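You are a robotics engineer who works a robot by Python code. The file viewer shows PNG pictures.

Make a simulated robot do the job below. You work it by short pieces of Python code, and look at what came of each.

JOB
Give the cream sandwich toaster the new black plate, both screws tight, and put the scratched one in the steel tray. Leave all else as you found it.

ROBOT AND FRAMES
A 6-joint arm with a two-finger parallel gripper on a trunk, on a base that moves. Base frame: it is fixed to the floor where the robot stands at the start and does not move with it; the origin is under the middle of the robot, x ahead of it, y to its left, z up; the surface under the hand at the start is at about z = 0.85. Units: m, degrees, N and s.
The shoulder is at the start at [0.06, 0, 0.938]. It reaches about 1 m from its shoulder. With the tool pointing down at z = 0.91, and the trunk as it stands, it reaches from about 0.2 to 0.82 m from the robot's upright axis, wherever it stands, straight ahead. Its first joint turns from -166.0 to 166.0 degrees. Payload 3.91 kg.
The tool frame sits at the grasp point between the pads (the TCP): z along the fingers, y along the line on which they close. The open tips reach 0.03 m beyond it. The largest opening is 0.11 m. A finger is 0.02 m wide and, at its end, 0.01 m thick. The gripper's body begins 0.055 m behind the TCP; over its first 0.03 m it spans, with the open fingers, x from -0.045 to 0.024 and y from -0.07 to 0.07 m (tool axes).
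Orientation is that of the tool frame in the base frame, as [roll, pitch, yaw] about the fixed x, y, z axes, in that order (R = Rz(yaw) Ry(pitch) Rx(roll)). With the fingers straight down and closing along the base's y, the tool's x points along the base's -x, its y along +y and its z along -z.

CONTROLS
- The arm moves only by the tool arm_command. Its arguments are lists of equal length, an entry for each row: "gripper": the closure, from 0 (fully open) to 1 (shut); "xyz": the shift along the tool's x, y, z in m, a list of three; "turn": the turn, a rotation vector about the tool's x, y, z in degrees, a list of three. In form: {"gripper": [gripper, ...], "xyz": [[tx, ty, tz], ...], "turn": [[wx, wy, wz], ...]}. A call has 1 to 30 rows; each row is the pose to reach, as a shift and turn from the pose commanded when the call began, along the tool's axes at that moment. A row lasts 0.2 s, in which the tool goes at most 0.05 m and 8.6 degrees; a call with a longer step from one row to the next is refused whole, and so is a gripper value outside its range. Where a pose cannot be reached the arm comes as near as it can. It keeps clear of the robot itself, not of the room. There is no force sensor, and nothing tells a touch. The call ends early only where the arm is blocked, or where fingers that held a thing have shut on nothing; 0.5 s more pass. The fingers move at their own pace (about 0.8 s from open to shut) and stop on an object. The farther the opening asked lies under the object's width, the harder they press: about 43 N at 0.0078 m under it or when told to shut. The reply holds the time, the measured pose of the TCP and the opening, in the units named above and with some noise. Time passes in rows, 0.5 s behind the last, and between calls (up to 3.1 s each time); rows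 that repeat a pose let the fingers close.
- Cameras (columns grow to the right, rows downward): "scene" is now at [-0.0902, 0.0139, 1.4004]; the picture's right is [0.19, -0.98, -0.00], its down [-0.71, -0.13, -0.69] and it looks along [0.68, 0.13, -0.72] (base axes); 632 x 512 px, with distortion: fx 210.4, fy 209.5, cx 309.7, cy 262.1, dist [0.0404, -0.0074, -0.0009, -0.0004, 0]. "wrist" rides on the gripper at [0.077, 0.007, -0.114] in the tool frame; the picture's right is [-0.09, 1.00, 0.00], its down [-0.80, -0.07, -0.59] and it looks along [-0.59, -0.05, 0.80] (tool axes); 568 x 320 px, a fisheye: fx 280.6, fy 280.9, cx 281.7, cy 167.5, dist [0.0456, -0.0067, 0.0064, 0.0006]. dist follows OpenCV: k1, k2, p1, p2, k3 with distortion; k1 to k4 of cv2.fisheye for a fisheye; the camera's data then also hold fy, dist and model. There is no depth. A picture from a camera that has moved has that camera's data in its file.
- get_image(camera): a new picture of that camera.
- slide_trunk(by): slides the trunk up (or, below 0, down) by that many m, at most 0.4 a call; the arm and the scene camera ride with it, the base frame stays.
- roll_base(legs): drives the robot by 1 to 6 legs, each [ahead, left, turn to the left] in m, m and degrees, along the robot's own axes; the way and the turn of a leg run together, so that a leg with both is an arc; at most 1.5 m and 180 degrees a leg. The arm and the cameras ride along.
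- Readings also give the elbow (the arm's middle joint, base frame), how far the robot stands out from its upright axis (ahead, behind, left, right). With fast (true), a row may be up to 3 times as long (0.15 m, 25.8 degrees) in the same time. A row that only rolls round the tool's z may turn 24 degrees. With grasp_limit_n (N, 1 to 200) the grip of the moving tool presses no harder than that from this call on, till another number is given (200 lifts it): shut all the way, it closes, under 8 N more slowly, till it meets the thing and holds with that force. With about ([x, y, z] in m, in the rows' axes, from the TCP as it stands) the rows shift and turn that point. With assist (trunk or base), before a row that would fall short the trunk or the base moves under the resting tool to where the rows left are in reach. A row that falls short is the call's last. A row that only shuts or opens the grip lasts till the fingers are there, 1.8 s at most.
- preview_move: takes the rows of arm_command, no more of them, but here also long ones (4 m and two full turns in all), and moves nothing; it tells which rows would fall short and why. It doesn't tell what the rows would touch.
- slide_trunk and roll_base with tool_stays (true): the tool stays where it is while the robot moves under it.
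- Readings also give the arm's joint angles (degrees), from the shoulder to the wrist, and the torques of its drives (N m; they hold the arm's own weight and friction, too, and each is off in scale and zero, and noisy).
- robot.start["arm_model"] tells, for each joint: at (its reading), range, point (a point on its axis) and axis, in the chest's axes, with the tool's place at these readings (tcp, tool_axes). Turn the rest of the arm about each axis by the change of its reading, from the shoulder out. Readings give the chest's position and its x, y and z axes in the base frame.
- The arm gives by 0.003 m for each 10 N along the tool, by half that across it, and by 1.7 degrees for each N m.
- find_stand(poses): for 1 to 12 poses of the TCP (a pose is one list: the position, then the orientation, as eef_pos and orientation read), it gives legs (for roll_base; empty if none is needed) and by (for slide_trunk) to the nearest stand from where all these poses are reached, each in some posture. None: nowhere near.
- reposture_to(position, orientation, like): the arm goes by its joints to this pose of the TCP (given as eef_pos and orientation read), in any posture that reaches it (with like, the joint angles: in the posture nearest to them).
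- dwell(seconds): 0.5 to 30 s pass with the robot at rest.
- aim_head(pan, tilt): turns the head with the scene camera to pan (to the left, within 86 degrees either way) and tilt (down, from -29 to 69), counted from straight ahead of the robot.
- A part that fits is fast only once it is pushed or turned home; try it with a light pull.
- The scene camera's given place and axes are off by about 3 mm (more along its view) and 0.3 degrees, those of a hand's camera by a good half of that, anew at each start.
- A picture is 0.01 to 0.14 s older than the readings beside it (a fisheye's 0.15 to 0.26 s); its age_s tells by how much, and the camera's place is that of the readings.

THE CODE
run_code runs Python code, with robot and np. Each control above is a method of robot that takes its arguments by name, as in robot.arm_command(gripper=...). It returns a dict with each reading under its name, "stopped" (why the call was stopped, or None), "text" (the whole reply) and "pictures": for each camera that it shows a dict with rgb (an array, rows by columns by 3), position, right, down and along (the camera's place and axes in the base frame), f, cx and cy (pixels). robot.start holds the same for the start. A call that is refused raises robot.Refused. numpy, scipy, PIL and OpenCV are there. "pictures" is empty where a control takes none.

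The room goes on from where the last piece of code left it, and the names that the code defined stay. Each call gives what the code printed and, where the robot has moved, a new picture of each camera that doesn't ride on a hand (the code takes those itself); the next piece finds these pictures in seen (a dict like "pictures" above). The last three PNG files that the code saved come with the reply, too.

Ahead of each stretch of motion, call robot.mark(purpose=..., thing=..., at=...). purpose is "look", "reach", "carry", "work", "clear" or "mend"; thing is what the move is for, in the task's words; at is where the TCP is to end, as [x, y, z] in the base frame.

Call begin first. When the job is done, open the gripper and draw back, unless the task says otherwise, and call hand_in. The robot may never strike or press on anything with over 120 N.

Request:
begin()

```text
The code runs in /workdir/runs/start0.
time_s: 0.0
eef_pos: [0.3925, -0.3021, 1.0326]
orientation: [180.0, 0.0, -180.0]
finger_gap: 0.11
joint angles: [33.9, 20.0, 0.0, 81.4, 0.0, 78.6, -33.9]
joint torques: [-0.24, -15.26, 0.21, -6.56, -0.98, -0.02, -0.05]
elbow: [0.1445, -0.0554, 1.3595]
trunk travel left (down, up): [-0.353, 0.187]
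robot x, y, heading: [0.0003, -0.0011, 0.0]
stands out: [0.478, 0.28, 0.28, 0.372]
chest position: [0.0002, -0.0019, 0.9382]
chest axes: [[1.0, 0.0, -0.0005], [0.0, 1.0, 0.0008], [0.0005, -0.0008, 1.0]]
head pan, tilt: [10.7, 46.0]
at 0 s; pictures: scene
```

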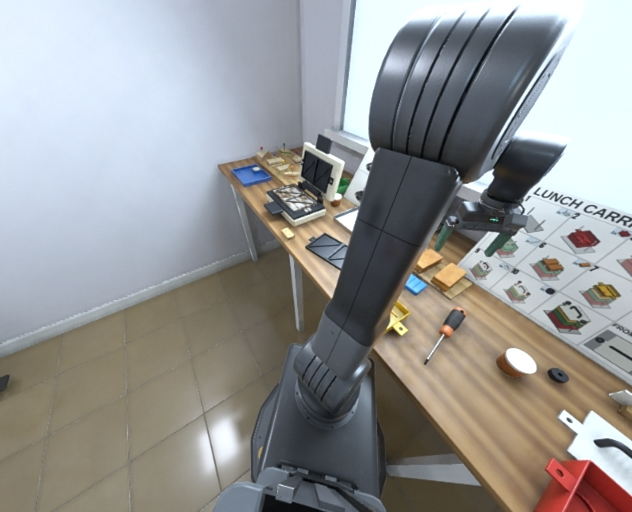

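```python
import cv2, json
from PIL import Image
s=robot.start
print({k:v for k,v in s.items() if k not in('pictures',)})
def save(p,name,scale=2,crop=None):
    im=p['rgb'] if isinstance(p,dict) else p
    if crop: im=im[crop[1]:crop[3],crop[0]:crop[2]]
    im=cv2.resize(np.ascontiguousarray(im),None,fx=scale,fy=scale,interpolation=cv2.INTER_CUBIC)
    Image.fromarray(im).save(name)
r=robot.get_image(camera='scene'); p=r['pictures']['scene']
print({k:v for k,v in p.items() if k!='rgb'})
save(p,'a.png',2)
save(p,'b.png',6,(210,120,400,290))
w=robot.get_image(camera='wrist')['pictures']['wrist']
print({k:v for k,v in w.items() if k!='rgb'})
save(w,'c.png',2)
```

```text
{'stopped': None, 'text': 'time_s: 0.0\neef_pos: [0.3925, -0.3021, 1.0326]\norientation: [180.0, 0.0, -180.0]\nfinger_gap: 0.11\njoint angles: [33.9, 20.0, 0.0, 81.4, 0.0, 78.6, -33.9]\njoint torques: [-0.24, -15.26, 0.21, -6.56, -0.98, -0.02, -0.05]\nelbow: [0.1445, -0.0554, 1.3595]\ntrunk travel left (down, up): [-0.353, 0.187]\nrobot x, y, heading: [0.0003, -0.0011, 0.0]\nstands out: [0.478, 0.28, 0.28, 0.372]\nchest position: [0.0002, -0.0019, 0.9382]\nchest axes: [[1.0, 0.0, -0.0005], [0.0, 1.0, 0.0008], [0.0005, -0.0008, 1.0]]\nhead pan, tilt: [10.7, 46.0]', 'time_s': 0.0, 'eef_pos': [0.3925, -0.3021, 1.0326], 'orientation': [180.0, 0.0, -180.0], 'finger_gap': 0.11, 'joint angles': [33.9, 20.0, 0.0, 81.4, 0.0, 78.6, -33.9], 'joint torques': [-0.24, -15.26, 0.21, -6.56, -0.98, -0.02, -0.05], 'elbow': [0.1445, -0.0554, 1.3595], 'trunk travel left (down, up)': [-0.353, 0.187], 'robot x, y, heading': [0.0003, -0.0011, 0.0], 'stands out': [0.478, 0.28, 0.28, 0.372], 'chest position': [0.0002, -0.0019, 0.9382], 'chest axes': [[1.0, 0.0, -0.0005], [0.0, 1.0, 0.0008], [0.0005, -0.0008, 1.0]], 'head pan, tilt':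 [10.7, 46.0], 'arm_model': {'at': [33.95, 20.01, 0.0, 81.44, 0.0, 78.55, -33.94], 'range': [[-164.0, 164.0], [-84.0, 118.0], [0.0, 0.0], [2.0, 152.0], [-164.0, 164.0], [-115.0, 115.0], [-172.0, 172.0]], 'point': [[0.0596, 0.0006, -0.1799], [0.0595, 0.0007, 0.0001], [0.0961, -0.0238, 0.1214], [0.1424, -0.0548, 0.4214], [0.2278, -0.1124, 0.3496], [0.3905, -0.3004, 0.3013], [0.3906, -0.3005, 0.2313]], 'axis': [[0.0005, -0.0008, -1.0], [0.5584, 0.8296, -0.0004], [0.0, 0.0, 0.0], [0.5584, 0.8296, -0.0004], [0.8132, -0.5475, -0.1975], [0.5584, 0.8296, -0.0004], [0.0005, -0.0008, -1.0]], 'slides': [False, False, False, False, False, False, False], 'tcp': [0.3907, -0.3006, 0.0963], 'tool_axes': [[-1.0, 0.0001, -0.0005], [0.0001, 1.0, -0.0008], [0.0005, -0.0008, -1.0]]}}
{'position': array([-0.0902,  0.0139,  1.4004]), 'right': array([ 1.862e-01, -9.825e-01, -9.000e-04]), 'down': array([-0.7076, -0.1335, -0.6938]), 'along': array([ 0.6816,  0.1298, -0.7201]), 'f': 210.4, 'cx': 309.7, 'cy': 262.1, 'fy': 209.5, 'dist': array([ 0.0404, -0.0074, -0.0009, -0.0004,  0.    ]), 'model': 'radial', 'age_s': 0.043}
{'position': array([ 0.3171, -0.2961,  1.1472]), 'right': array([8.610e-02, 9.963e-01, 4.000e-04]), 'down': array([ 0.8012, -0.0695,  0.5943]), 'along': array([ 0.5922, -0.0509, -0.8042]), 'f': 280.6, 'cx': 281.7, 'cy': 167.5, 'fy': 280.9, 'dist': array([ 0.0456, -0.0067,  0.0064,  0.0006]), 'model': 'fisheye', 'age_s': 0.201}
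at 0 s; pictures: a.png, b.png, c.png
```

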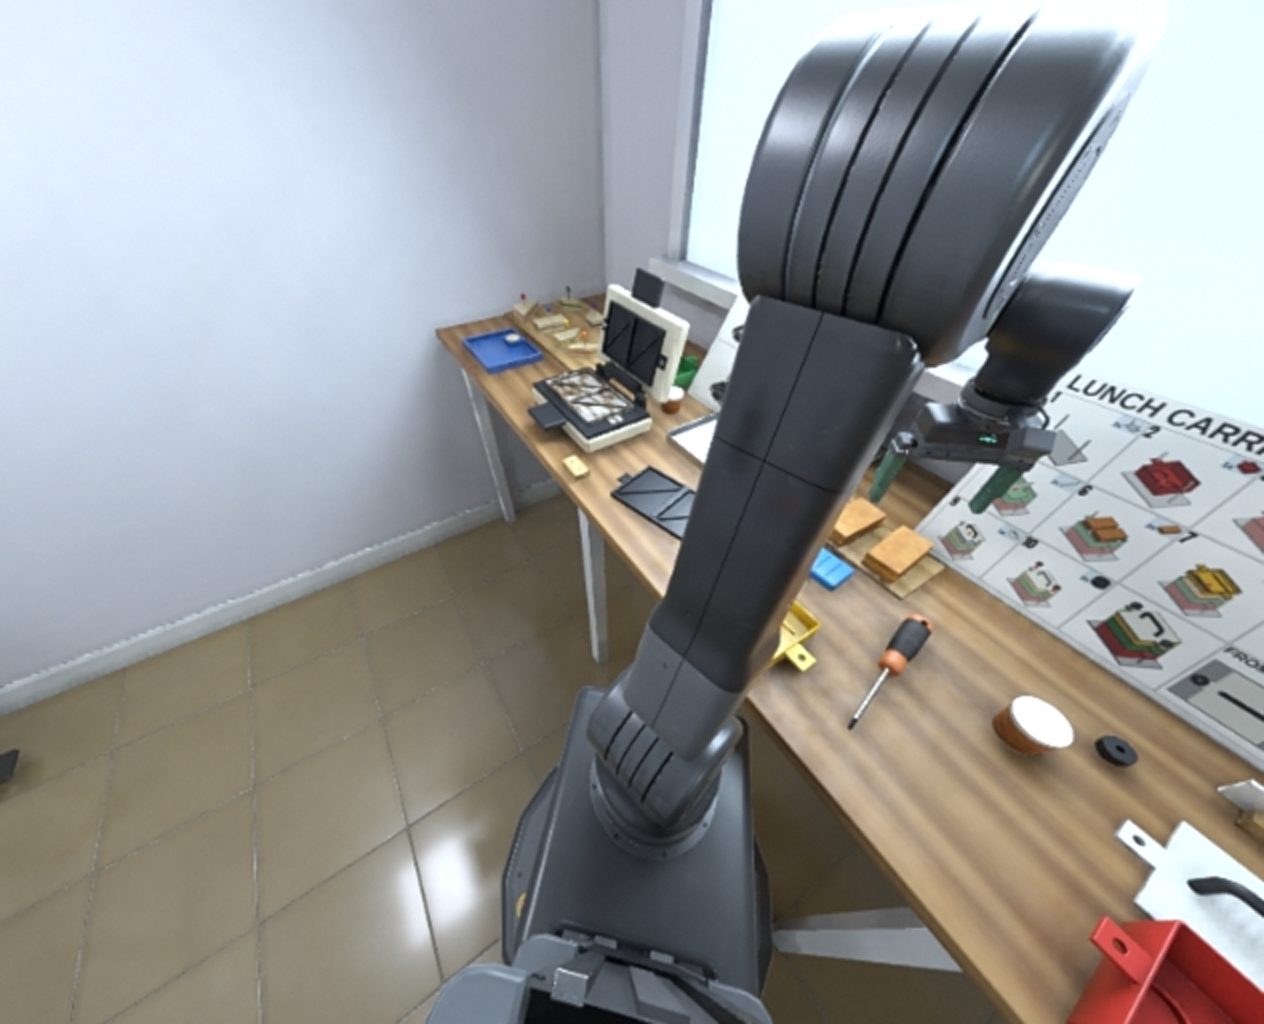

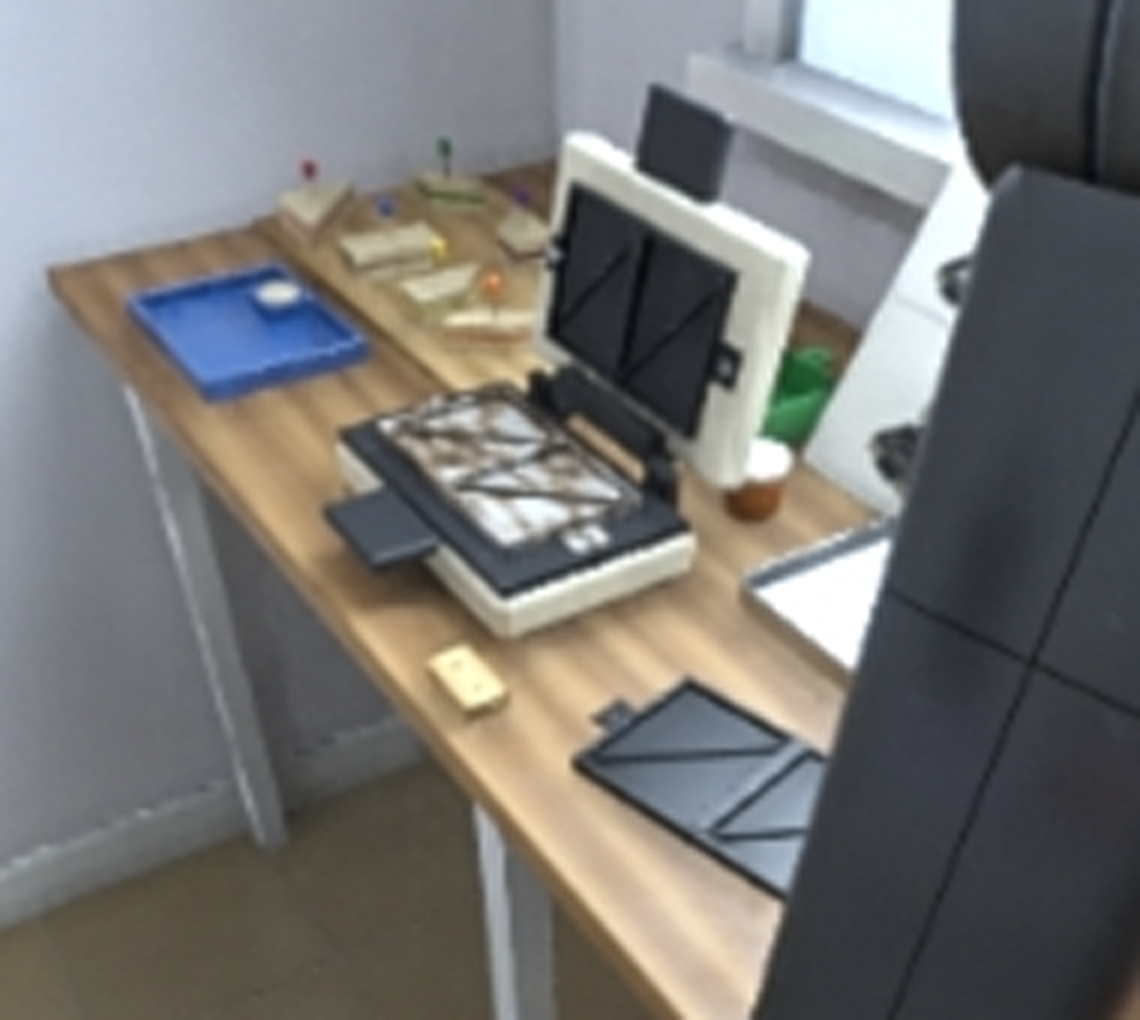

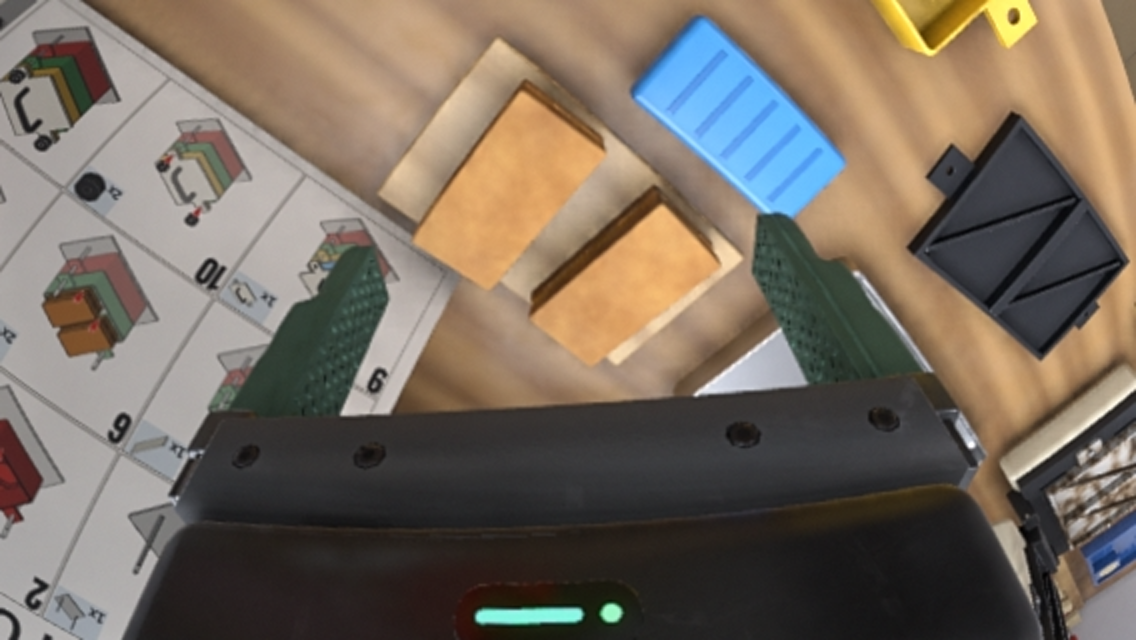

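```python
from scipy.spatial.transform import Rotation as Rot
def K(p): return np.array([[p['f'],0,p['cx']],[0,p['fy'],p['cy']],[0,0,1.]])
def Rc(p):
    M=np.array([p['right'],p['down'],p['along']],float)
    u,s,vt=np.linalg.svd(M); return u@vt
def proj(p,P):
    P=np.asarray(P,float); sh=P.shape[:-1]
    c=(P.reshape(-1,3)-p['position'])@Rc(p).T
    d=p['dist']
    if p['model']=='fisheye':
        r=np.hypot(c[:,0],c[:,1]); th=np.arctan2(r,c[:,2])
        td=th*(1+d[0]*th**2+d[1]*th**4+d[2]*th**6+d[3]*th**8)
        x=c[:,0]/np.maximum(r,1e-9)*td; y=c[:,1]/np.maximum(r,1e-9)*td
    else:
        z=np.maximum(c[:,2],1e-6); x=c[:,0]/z; y=c[:,1]/z; r2=np.minimum(x*x+y*y,1e4)
        bad=r2>5.5
        k=1+d[0]*r2+d[1]*r2**2+d[4]*r2**3
        x,y=x*k+2*d[2]*x*y+d[3]*(r2+2*x*x), y*k+d[2]*(r2+2*y*y)+2*d[3]*x*y
        x[bad]=100;y[bad]=100
    return np.stack([x*p['f']+p['cx'],y*p['fy']+p['cy']],-1).reshape(sh+(2,))
def ray(p,uv):
    uv=np.array(uv,float).reshape(-1,1,2)
    if p['model']=='fisheye':
        n=cv2.fisheye.undistortPoints(uv,K(p),np.array(p['dist'],float))
    else:
        n=cv2.undistortPointsIter(uv,K(p),np.array(p['dist'],float),None,None,(3,100,1e-9))
    n=n.reshape(-1,2); v=np.c_[n,np.ones(len(n))]@Rc(p)
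    v/=np.linalg.norm(v,axis=1)[:,None]
    return v if len(v)>1 else v[0]
def hit(p,uv,z):
    v=ray(p,uv); o=np.array(p['position'])
    if v.ndim==1: return o+v*(z-o[2])/v[2]
    return o+v*((z-o[2])/v[:,2])[:,None]
def tri(obs):
    A=np.zeros((3,3));b=np.zeros(3)
    for p,uv in obs:
        v=ray(p,uv);M=np.eye(3)-np.outer(v,v);A+=M;b+=M@p['position']
    X=np.linalg.solve(A,b)
    return X,[np.round(proj(p,X)-uv,2) for p,uv in obs]
def top(p,z,xr,yr,res,name,grid=0.05):
    # image up = +x, left = +y
    xs=np.arange(xr[1],xr[0],-res); ys=np.arange(yr[1],yr[0],-res)
    X,Y=np.meshgrid(xs,ys,indexing='ij')
    uv=proj(p,np.stack([X,Y,np.full_like(X,z)],-1)).astype(np.float32)
    im=cv2.remap(np.ascontiguousarray(p['rgb']),uv[...,0],uv[...,1],cv2.INTER_CUBIC)
    if grid:
        o=im.copy()
        for x in np.arange(np.ceil(xr[0]/grid)*grid,xr[1],grid):
            r=int(round((xr[1]-x)/res)); cv2.line(o,(0,r),(im.shape[1],r),(0,255,255),1); cv2.putText(im,'%.3g'%x,(2,r-2),0,0.4,(255,0,0),1);cv2.putText(o,'%.3g'%x,(2,r-2),0,0.4,(255,0,0),1)
        for y in np.arange(np.ceil(yr[0]/grid)*grid,yr[1],grid):
            c=int(round((yr[1]-y)/res)); cv2.line(o,(c,0),(c,im.shape[0]),(0,255,255),1); cv2.putText(im,'%.3g'%round(y,4),(c+2,12),0,0.4,(255,0,0),1);cv2.putText(o,'%.3g'%round(y,4),(c+2,12),0,0.4,(255,0,0),1)
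        im=cv2.addWeighted(im,0.7,o,0.3,0)
    if name: Image.fromarray(im).save(name)
    return im
p0=p; w0=w
top(p0,0.85,(-0.3,1.5),(-0.9,0.9),0.0015,'a.png',0.1)
top(w0,0.85,(0.1,1.0),(-0.6,0.5),0.001,'b.png',0.1)
for n,uv in dict(e1=(219,165),e2=(331,297),e3=(378,355),e4=(504,510),sdtip=(425.5,363),sdend=(460,311)).items(): print(n,hit(p0,uv,0.85))
```

```text
e1 [1.17231397 0.84286369 0.85      ]
e2 [0.2935502  0.01932249 0.85      ]
e3 [ 0.14102436 -0.11744133  0.85      ]
e4 [-0.07330302 -0.31042681  0.85      ]
sdtip [ 0.1443276 -0.2300171  0.85     ]
sdend [ 0.31616723 -0.35506069  0.85      ]
at 0 s; pictures: a.png, b.png
```

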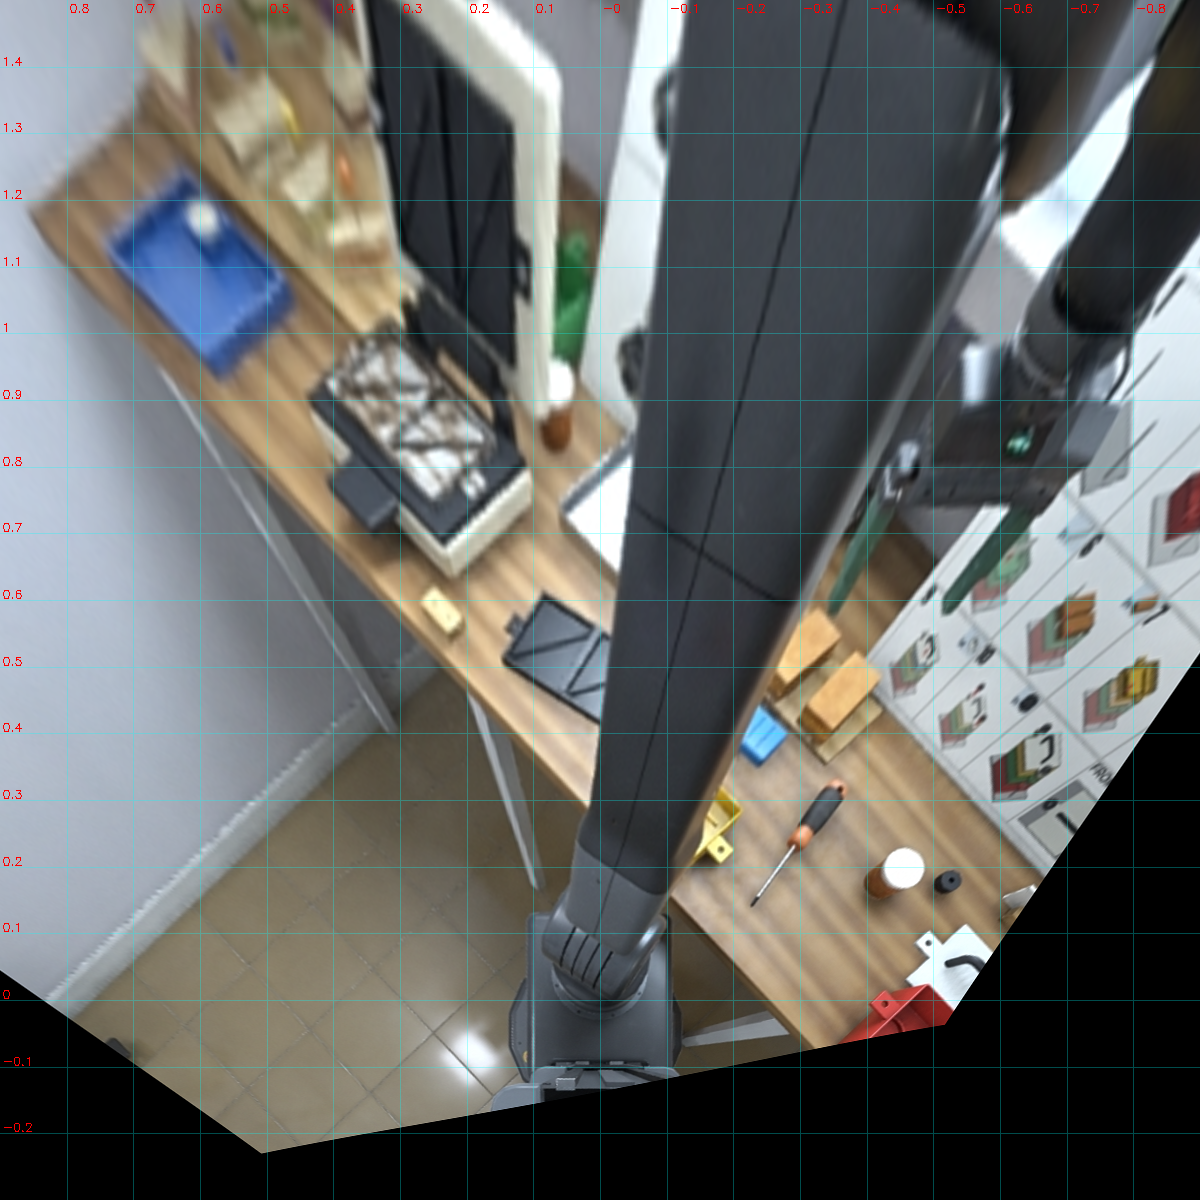

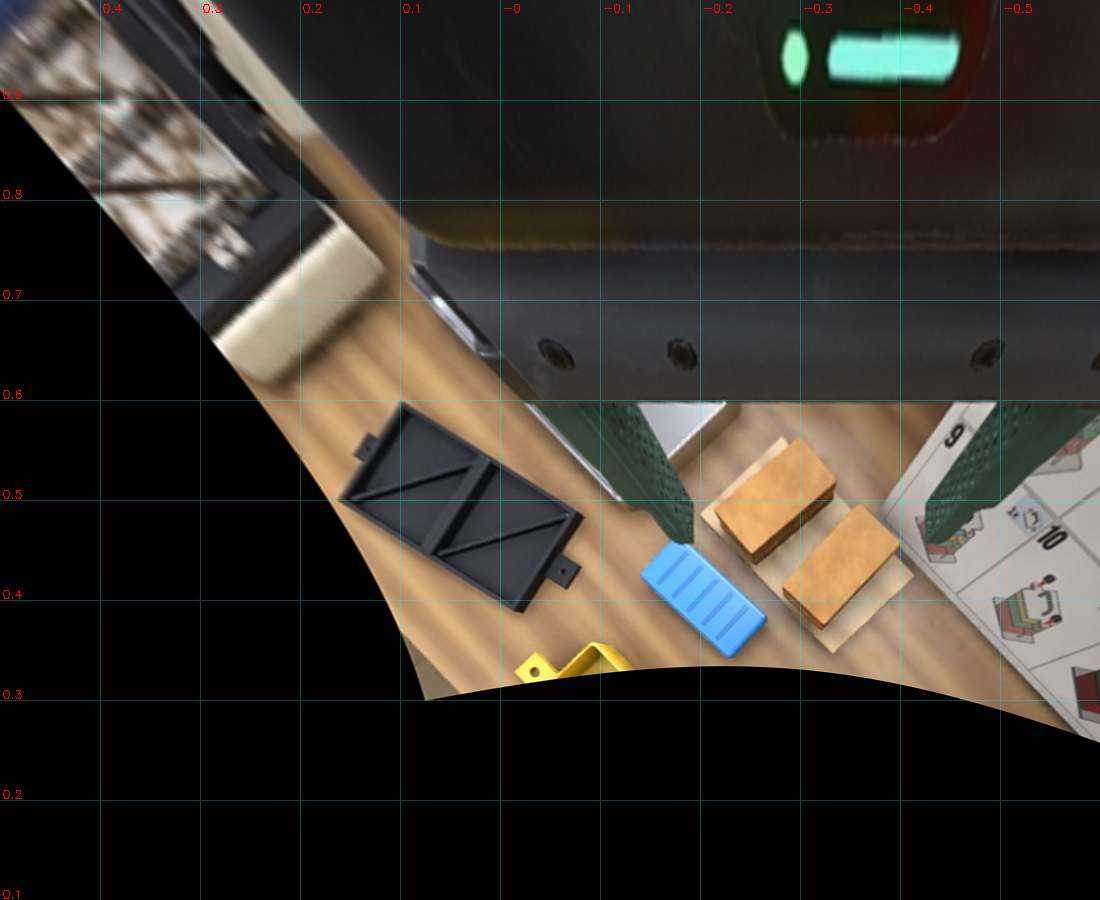

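```python
for n,uv in dict(leg1=(299.5,330),leg2=(254.5,260),leg3=(389,468),dark=(8,378),wall1=(0,356),wall2=(250,260)).items():
    X=hit(p0,uv,0.0); print(n,X, X[:2]@[.734,.679], X[:2]@[.679,-.734])
print(tri([(p0,(210+573/6,120+763/6)),(w0,(1128/2,261/2))]))
print(tri([(p0,(210+690/6,120+680/6)),(w0,(1042/2,358/2))]))
print(tri([(p0,(899/2,598/2)),(w0,(499/2,39/2))]))
def avg(cam,n=6):
    ps=[robot.get_image(camera=cam)['pictures'][cam] for i in range(n)]
    q=dict(ps[-1]); q['rgb']=np.clip(np.mean([x['rgb'].astype(float) for x in ps],0)+.5,0,255).astype(np.uint8)
    for k in('position','right','down','along'): q[k]=np.mean([x[k] for x in ps],0)
    return q
p0a=avg('scene',4); w0a=avg('wrist',4)
save(p0a,'a.png',10,(400,295,490,375))
save(w0a,'b.png',8,(440,40,568,320//2+40))
save(w0a,'c.png',10,(480,170,568,290))
print(robot.get_image(camera='scene')['text'])
```

```text
leg1 [0.56838018 0.21281093 0.        ] 0.5616896731768896 0.22972692336280354
leg2 [1.16667874 0.77621562 0.        ] 1.3833926074031975 0.22243259919576716
leg3 [-0.01403245 -0.34752549  0.        ] -0.2462696300186718 0.24555567912217344
dark [-0.01932897  1.81728754  0.        ] 1.2197507804035914 -1.3470134267771332
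wall1 [0.07375557 2.00726934 0.        ] 1.4170724711305458 -1.4232556621206656
wall2 [1.15892347 0.81710765 0.        ] 1.40546592661005 0.18715202195320127
(array([0.49205066, 0.14092988, 0.8637888 ]), [array([0.01, 0.09]), array([0.08, 0.19])])
(array([0.58272636, 0.07893268, 0.86745651]), [array([0.01, 0.39]), array([0.3, 0.9])])
(array([ 0.34704274, -0.33028764,  0.85996869]), [array([-0.07, -0.04]), array([-0.18, -0.1 ])])
taken
at 0 s; pictures: a.png, b.png, c.png
```

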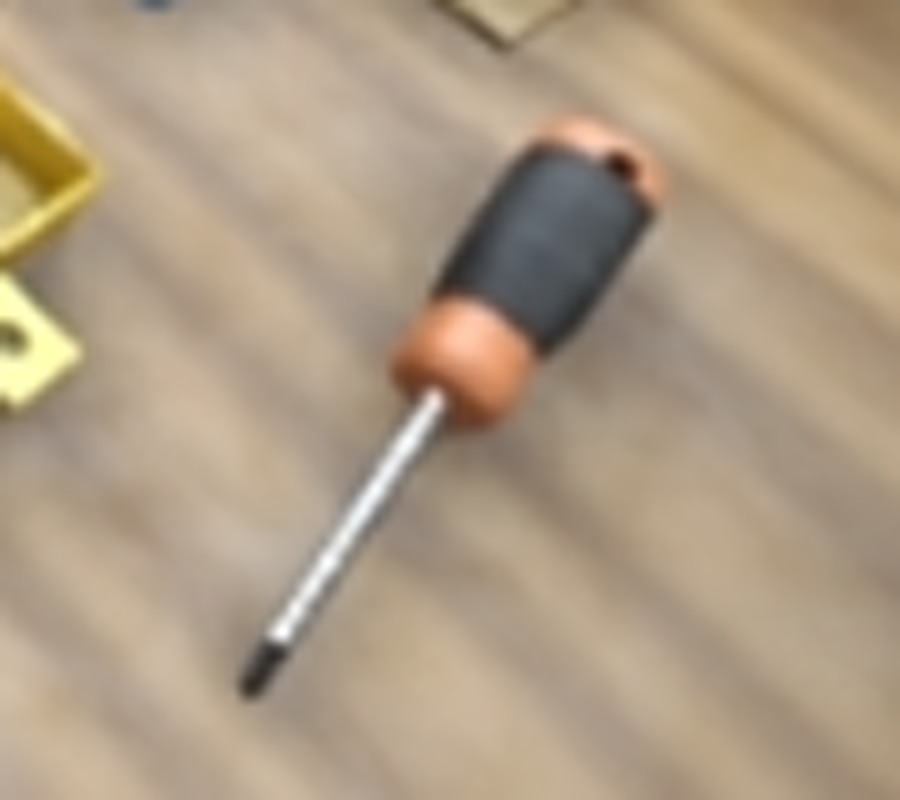

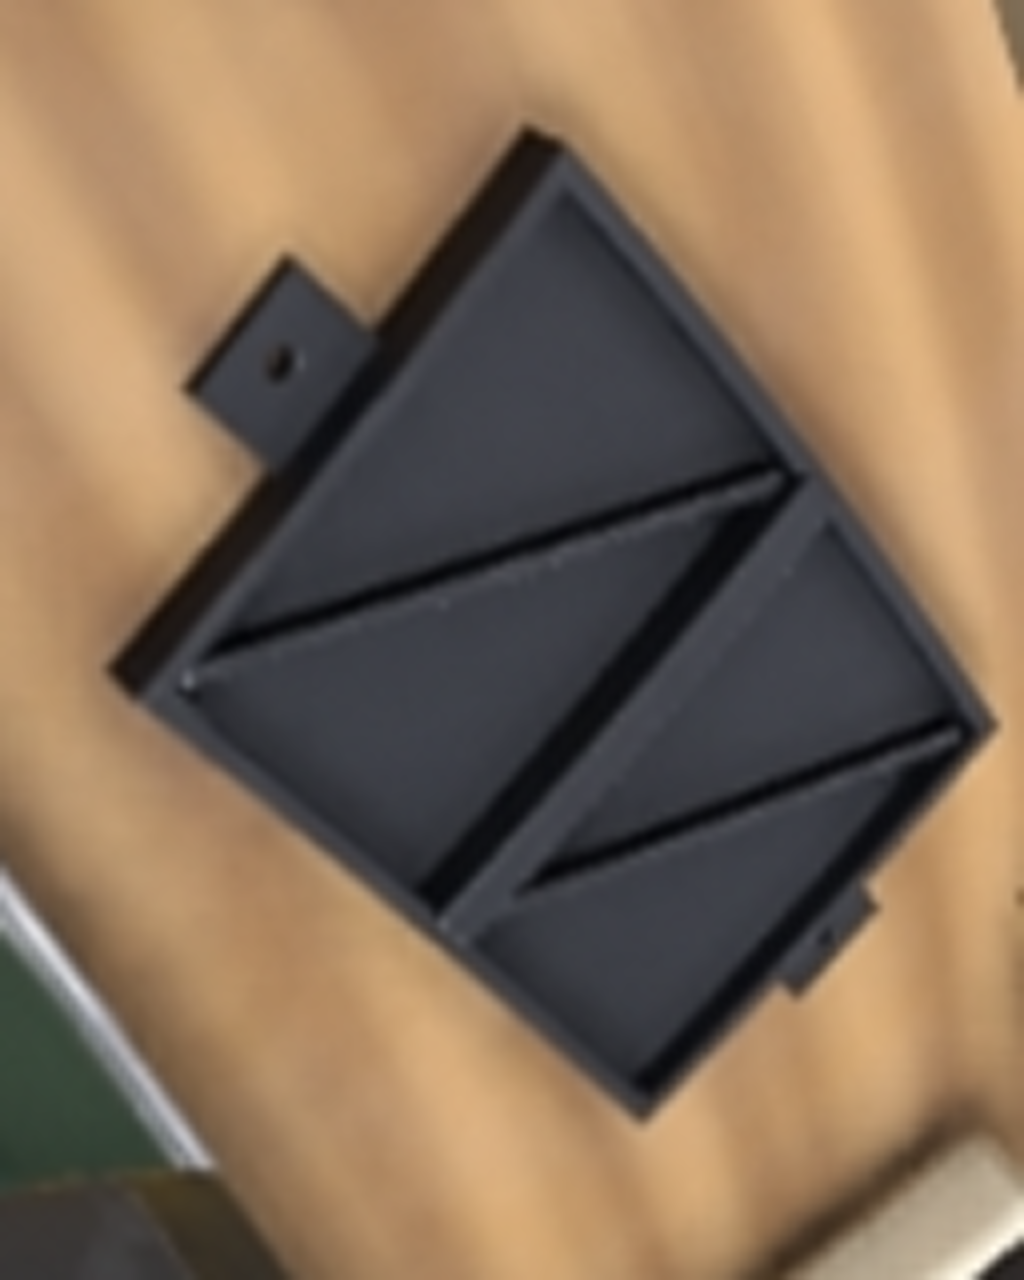

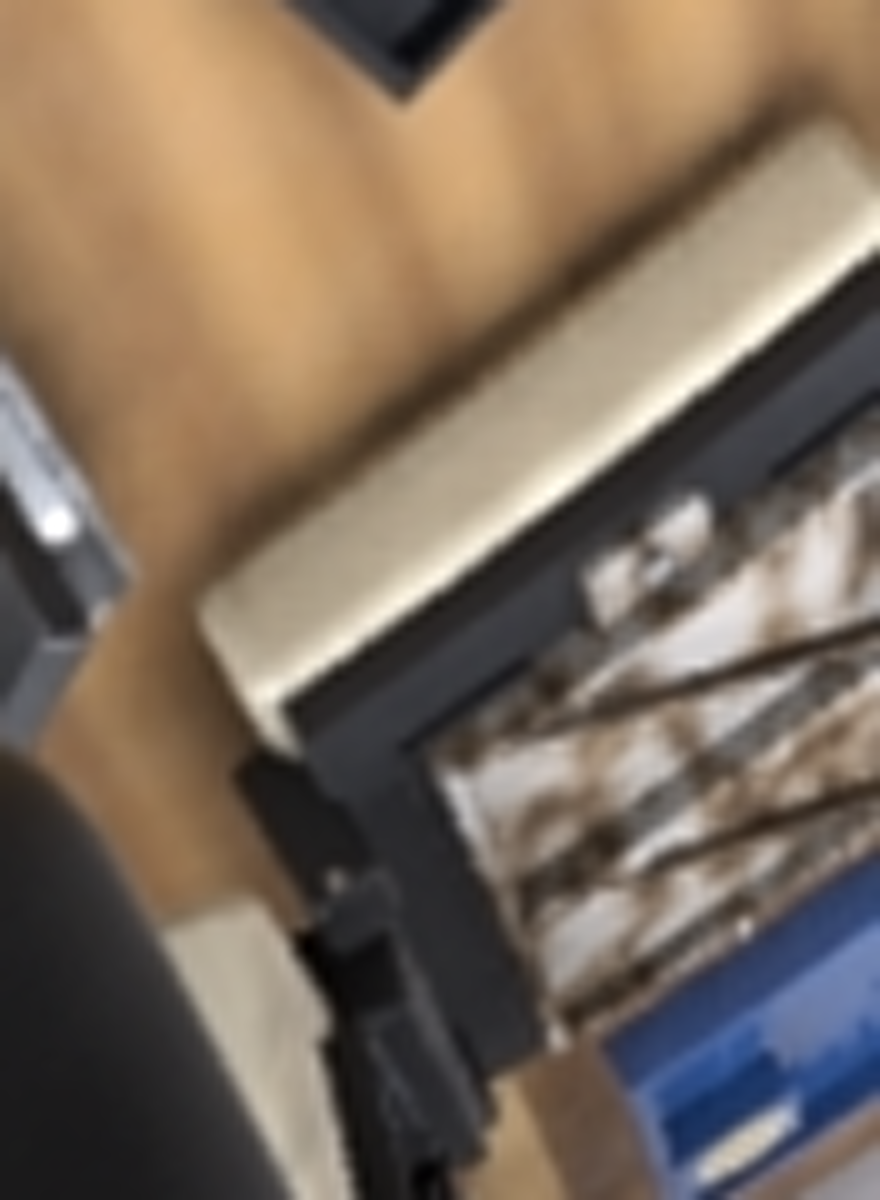

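```python
robot.mark(purpose='reach',thing='screwdriver and sandwich toaster',at=[0.147,-0.131,1.033])
r=robot.roll_base(legs=[[0.004,0.438,-60]]); print(r['text'])
robot.mark(purpose='look',thing='cream sandwich toaster',at=r['eef_pos'])
r=robot.aim_head(pan=22,tilt=48); print(r['text'])
last=r
p1=avg('scene',4); w1=avg('wrist',4)
save(p1,'a.png',2); save(w1,'b.png',2)
```

```text
time_s: 3.2
eef_pos: [0.1445, -0.1299, 1.033]
orientation: [179.9, -0.1, 119.7]
finger_gap: 0.11
joint angles: [33.9, 20.0, 0.0, 81.4, 0.0, 78.6, -33.9]
joint torques: [-0.43, -14.96, 0.3, -6.88, -0.98, 0.06, -0.05]
elbow: [0.2328, 0.2066, 1.3604]
trunk travel left (down, up): [-0.353, 0.187]
robot x, y, heading: [0.2165, 0.3608, -60.1]
stands out: [0.478, 0.28, 0.28, 0.372]
chest position: [0.2128, 0.3599, 0.9381]
chest axes: [[0.4956, -0.8685, -0.0005], [0.8685, 0.4956, 0.001], [-0.0006, -0.001, 1.0]]
head pan, tilt: [10.7, 46.0]
cut short: leg 1
time_s: 4.3
eef_pos: [0.1448, -0.1298, 1.0332]
orientation: [179.9, -0.1, 119.7]
finger_gap: 0.11
joint angles: [33.9, 20.0, 0.0, 81.4, 0.0, 78.6, -33.9]
joint torques: [-0.28, -15.4, 0.28, -6.6, -0.98, -0.03, -0.05]
elbow: [0.2328, 0.2066, 1.3604]
trunk travel left (down, up): [-0.353, 0.187]
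robot x, y, heading: [0.2165, 0.3608, -60.1]
stands out: [0.478, 0.28, 0.28, 0.372]
chest position: [0.213, 0.3601, 0.9381]
chest axes: [[0.4958, -0.8684, -0.0005], [0.8684, 0.4958, 0.0008], [-0.0004, -0.0008, 1.0]]
head pan, tilt: [21.9, 48.0]
at 4 s; pictures: scene, a.png, b.png
```

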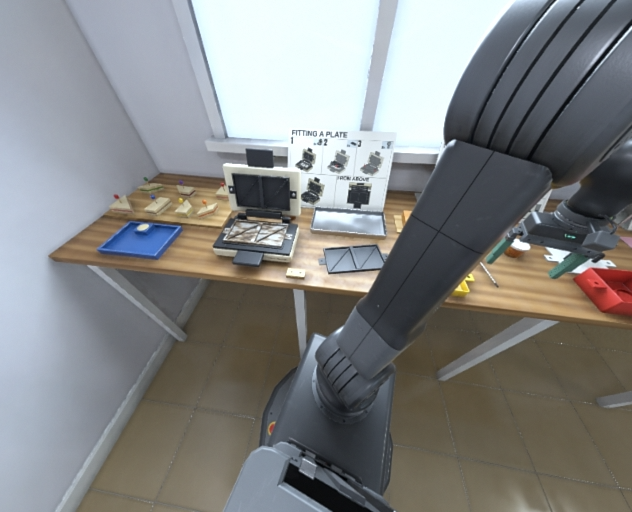

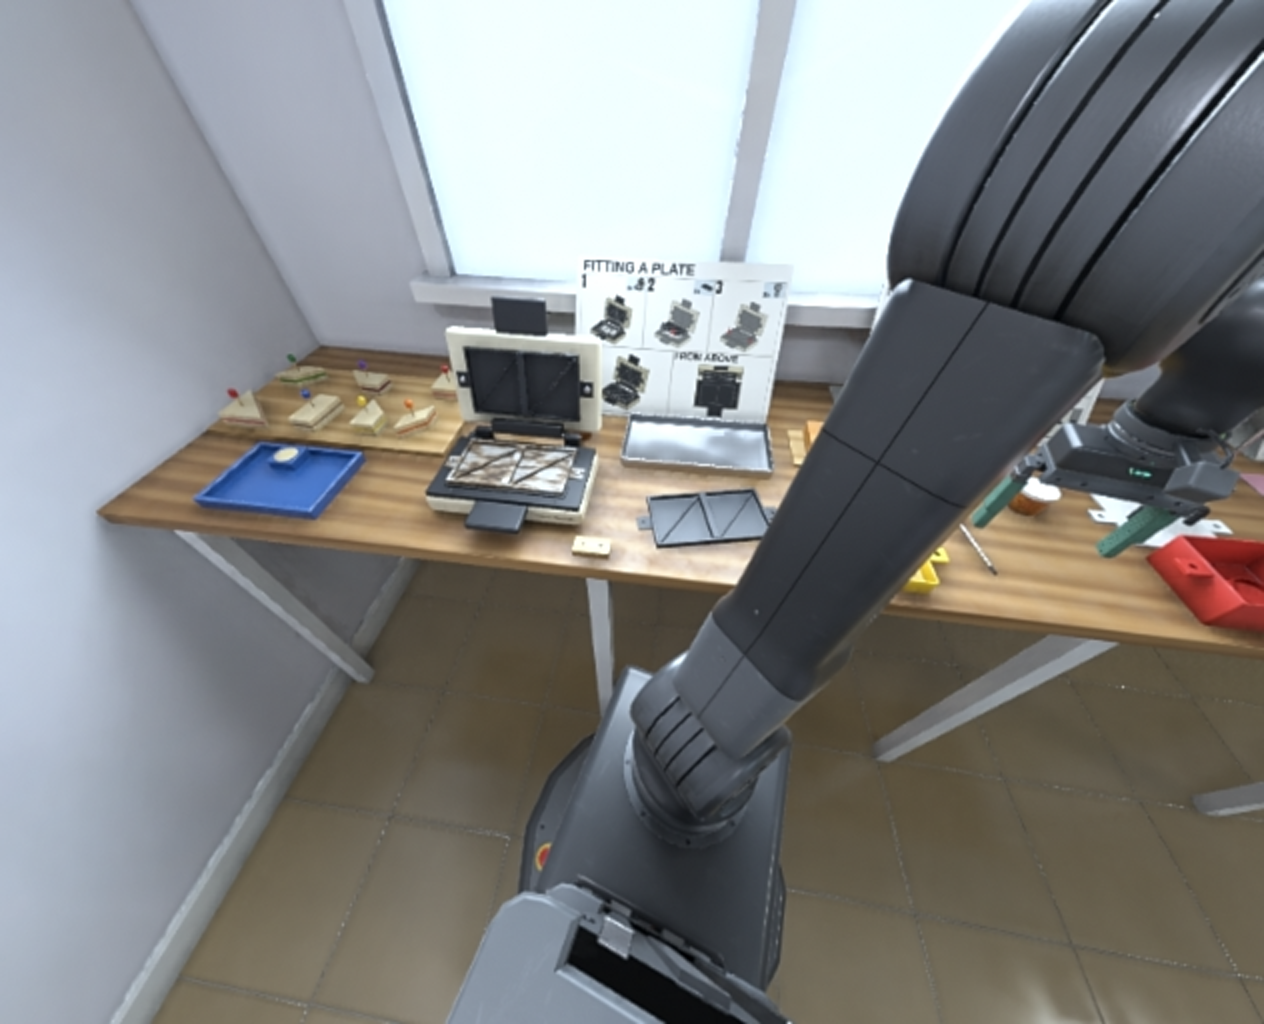

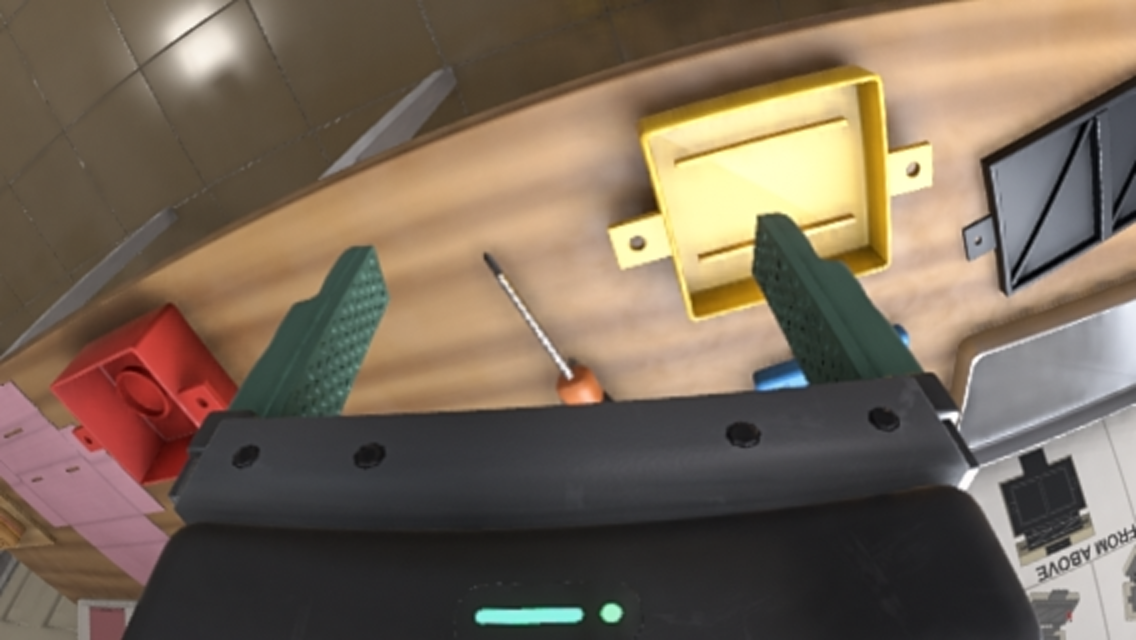

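```python
save(p1,'a.png',10,(282,125,402,215))
save(p1,'b.png',9,(205,145,325,285))
# bench frame
E=[hit(p1,(98/2,512/2),0.85),hit(p1,(600/2,570/2),0.85),hit(p1,(1000/2,612/2),0.85),hit(p1,(1260/2,646/2),0.85)]
print(E)
def topv(p,z,c,ang,size,res,name=None,grid=0.05):
    # picture right = -u (u at angle ang), up = n ; c = centre xy ; size=(w,h)
    a=np.radians(ang);U=np.array([np.cos(a),np.sin(a),0]);N=np.array([np.sin(a),-np.cos(a),0])
    W,H=int(round(size[0]/res)),int(round(size[1]/res))
    cc,rr=np.meshgrid(np.arange(W),np.arange(H))
    C=np.array([c[0],c[1],z])
    f=lambda cc,rr: C-np.multiply.outer((np.asarray(cc)-W/2)*res,U)-np.multiply.outer((np.asarray(rr)-H/2)*res,N)
    uv=proj(p,f(cc,rr)).astype(np.float32)
    im=cv2.remap(np.ascontiguousarray(p['rgb']),uv[...,0],uv[...,1],cv2.INTER_CUBIC)
    if grid:
        o=im.copy();u0=C@U;n0=C@N
        for u in np.arange(np.ceil((u0-size[0]/2)/grid)*grid,u0+size[0]/2,grid):
            x=int(round(W/2-(u-u0)/res));cv2.line(o,(x,0),(x,H),(0,255,255),1)
            for i in(o,im):cv2.putText(i,'%.3f'%u,(x+2,12),0,0.4,(255,0,0),1)
        for n in np.arange(np.ceil((n0-size[1]/2)/grid)*grid,n0+size[1]/2,grid):
            y=int(round(H/2-(n-n0)/res));cv2.line(o,(0,y),(W,y),(0,255,255),1)
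            for i in(o,im):cv2.putText(i,'%.3f'%n,(2,y-2),0,0.4,(255,0,0),1)
        im=cv2.addWeighted(im,0.75,o,0.25,0)
    if name: Image.fromarray(im).save(name)
    return im
ANG=43.0
U=np.array([np.cos(np.radians(ANG)),np.sin(np.radians(ANG)),0]);N=np.array([U[1],-U[0],0]);Z=np.array([0,0,1.])
def B(u,n,z): return u*U+n*N+z*Z
def un(X): X=np.asarray(X); return np.round(np.stack([X@U,X@N,X[...,2]],-1),4)
print(un(E))
topv(p1,0.85,B(0.35,0.42,0),ANG,(1.4,0.7),0.001,'c.png')
```

```text
[array([1.15651867, 0.83883047, 0.85      ]), array([0.51897927, 0.2375128 , 0.85      ]), array([ 0.1023596 , -0.17090798,  0.85      ]), array([-0.1257252 , -0.37938577,  0.85      ])]
[[ 1.4179  0.1753  0.85  ]
 [ 0.5415  0.1802  0.85  ]
 [-0.0417  0.1948  0.85  ]
 [-0.3507  0.1917  0.85  ]]
at 4 s; pictures: a.png, b.png, c.png
```

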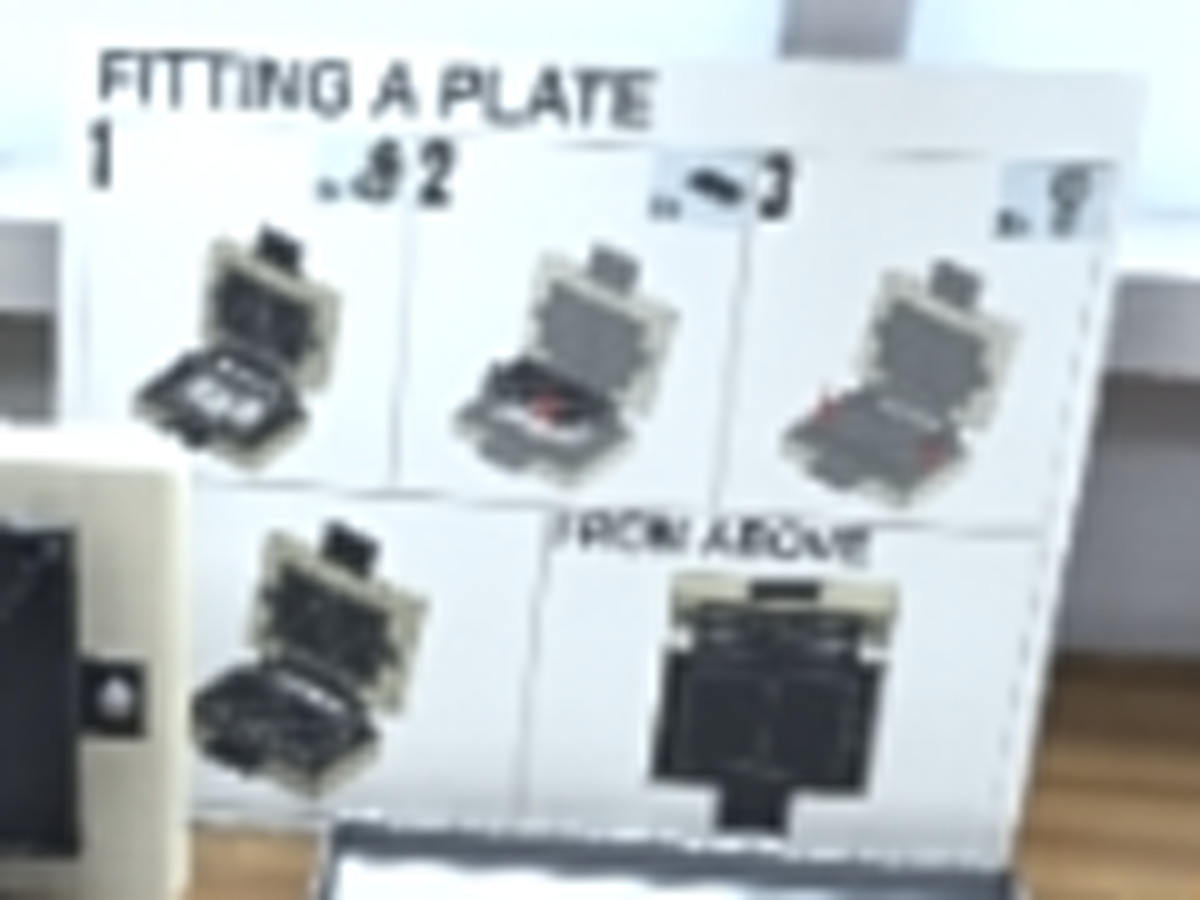

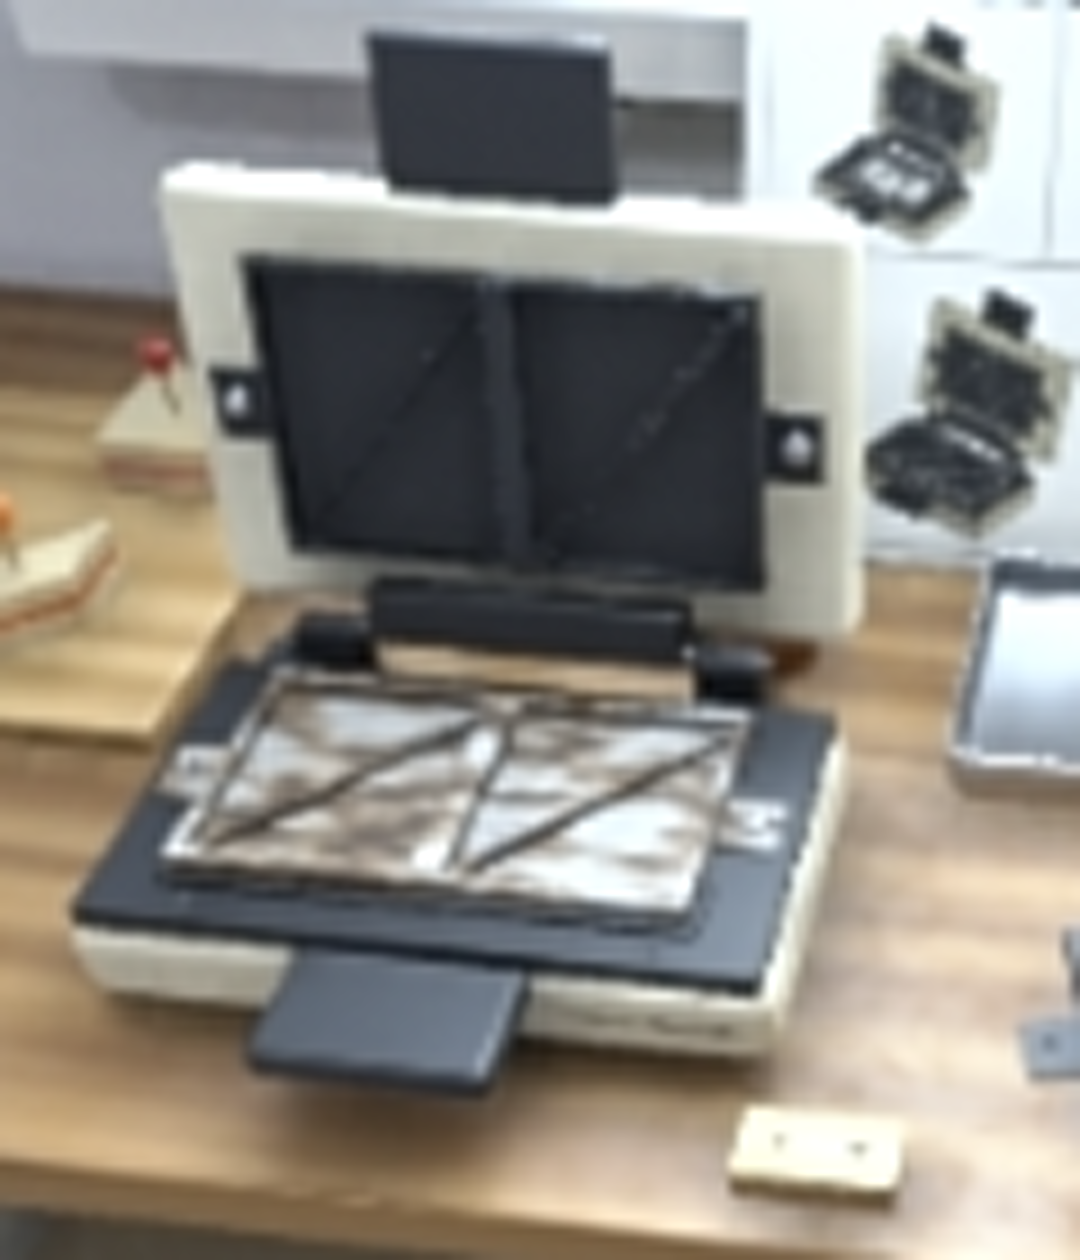

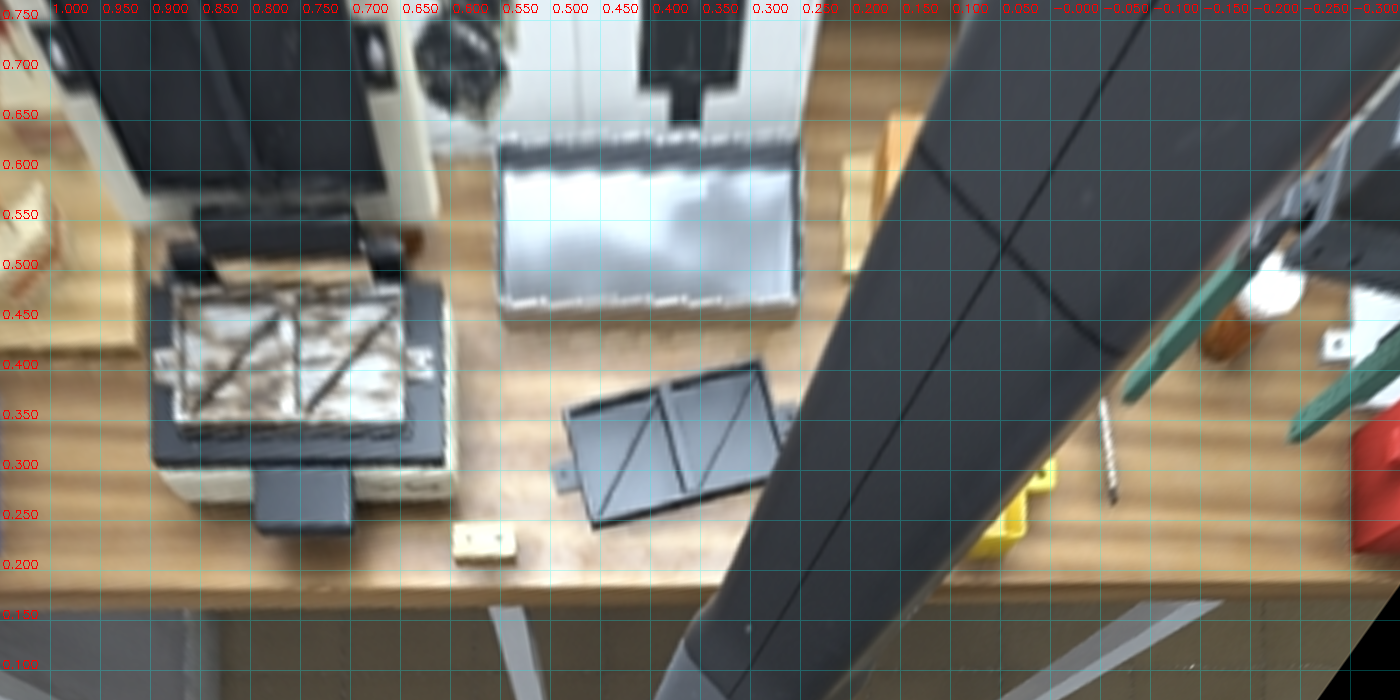

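```python
def zoom(p,c,half,scale,name=None,pts=None,ticks=True):
    if np.isscalar(half): half=(half,half)
    x0,y0=int(round(c[0]))-half[0],int(round(c[1]))-half[1]
    W,H=2*half[0]*scale,2*half[1]*scale
    M=np.array([[1/scale,0,x0],[0,1/scale,y0]],float)
    im=cv2.warpAffine(np.ascontiguousarray(p['rgb']),M,(W,H),flags=cv2.INTER_CUBIC|cv2.WARP_INVERSE_MAP)
    st=5 if scale>=10 else 10 if scale>=5 else 20
    if ticks:
        for x in range(-(-x0//st)*st,x0+2*half[0],st):
            cv2.line(im,((x-x0)*scale,0),((x-x0)*scale,8),(255,0,0),1);cv2.putText(im,str(x),((x-x0)*scale-10,20),0,0.38,(255,0,0),1)
        for y in range(-(-y0//st)*st,y0+2*half[1],st):
            cv2.line(im,(0,(y-y0)*scale),(8,(y-y0)*scale),(255,0,0),1);cv2.putText(im,str(y),(10,(y-y0)*scale+4),0,0.38,(255,0,0),1)
    if pts is not None:
        for q in np.reshape(pts,(-1,2)):
            cv2.circle(im,(int(round((q[0]-x0)*scale)),int(round((q[1]-y0)*scale))),2,(0,255,0),-1)
    if name: Image.fromarray(im).save(name); print(name,'origin',x0,y0,'scale',scale)
    return im
zoom(w1,(270,160),50,10,'a.png');zoom(p0a,(445,335),40,12,'b.png');zoom(p1,(490,270),30,14,'c.png');
print(un(hit(w1,[(100,123),(160,89),(230,60),(300,37),(400,12)],0.85)))
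```

```text
a.png origin 220 110 scale 10
b.png origin 405 295 scale 12
c.png origin 460 240 scale 14
[[-0.232   0.1837  0.85  ]
 [-0.1244  0.1773  0.85  ]
 [-0.0334  0.1768  0.85  ]
 [ 0.0444  0.1773  0.85  ]
 [ 0.1537  0.1777  0.85  ]]
at 4 s; pictures: a.png, b.png, c.png
```

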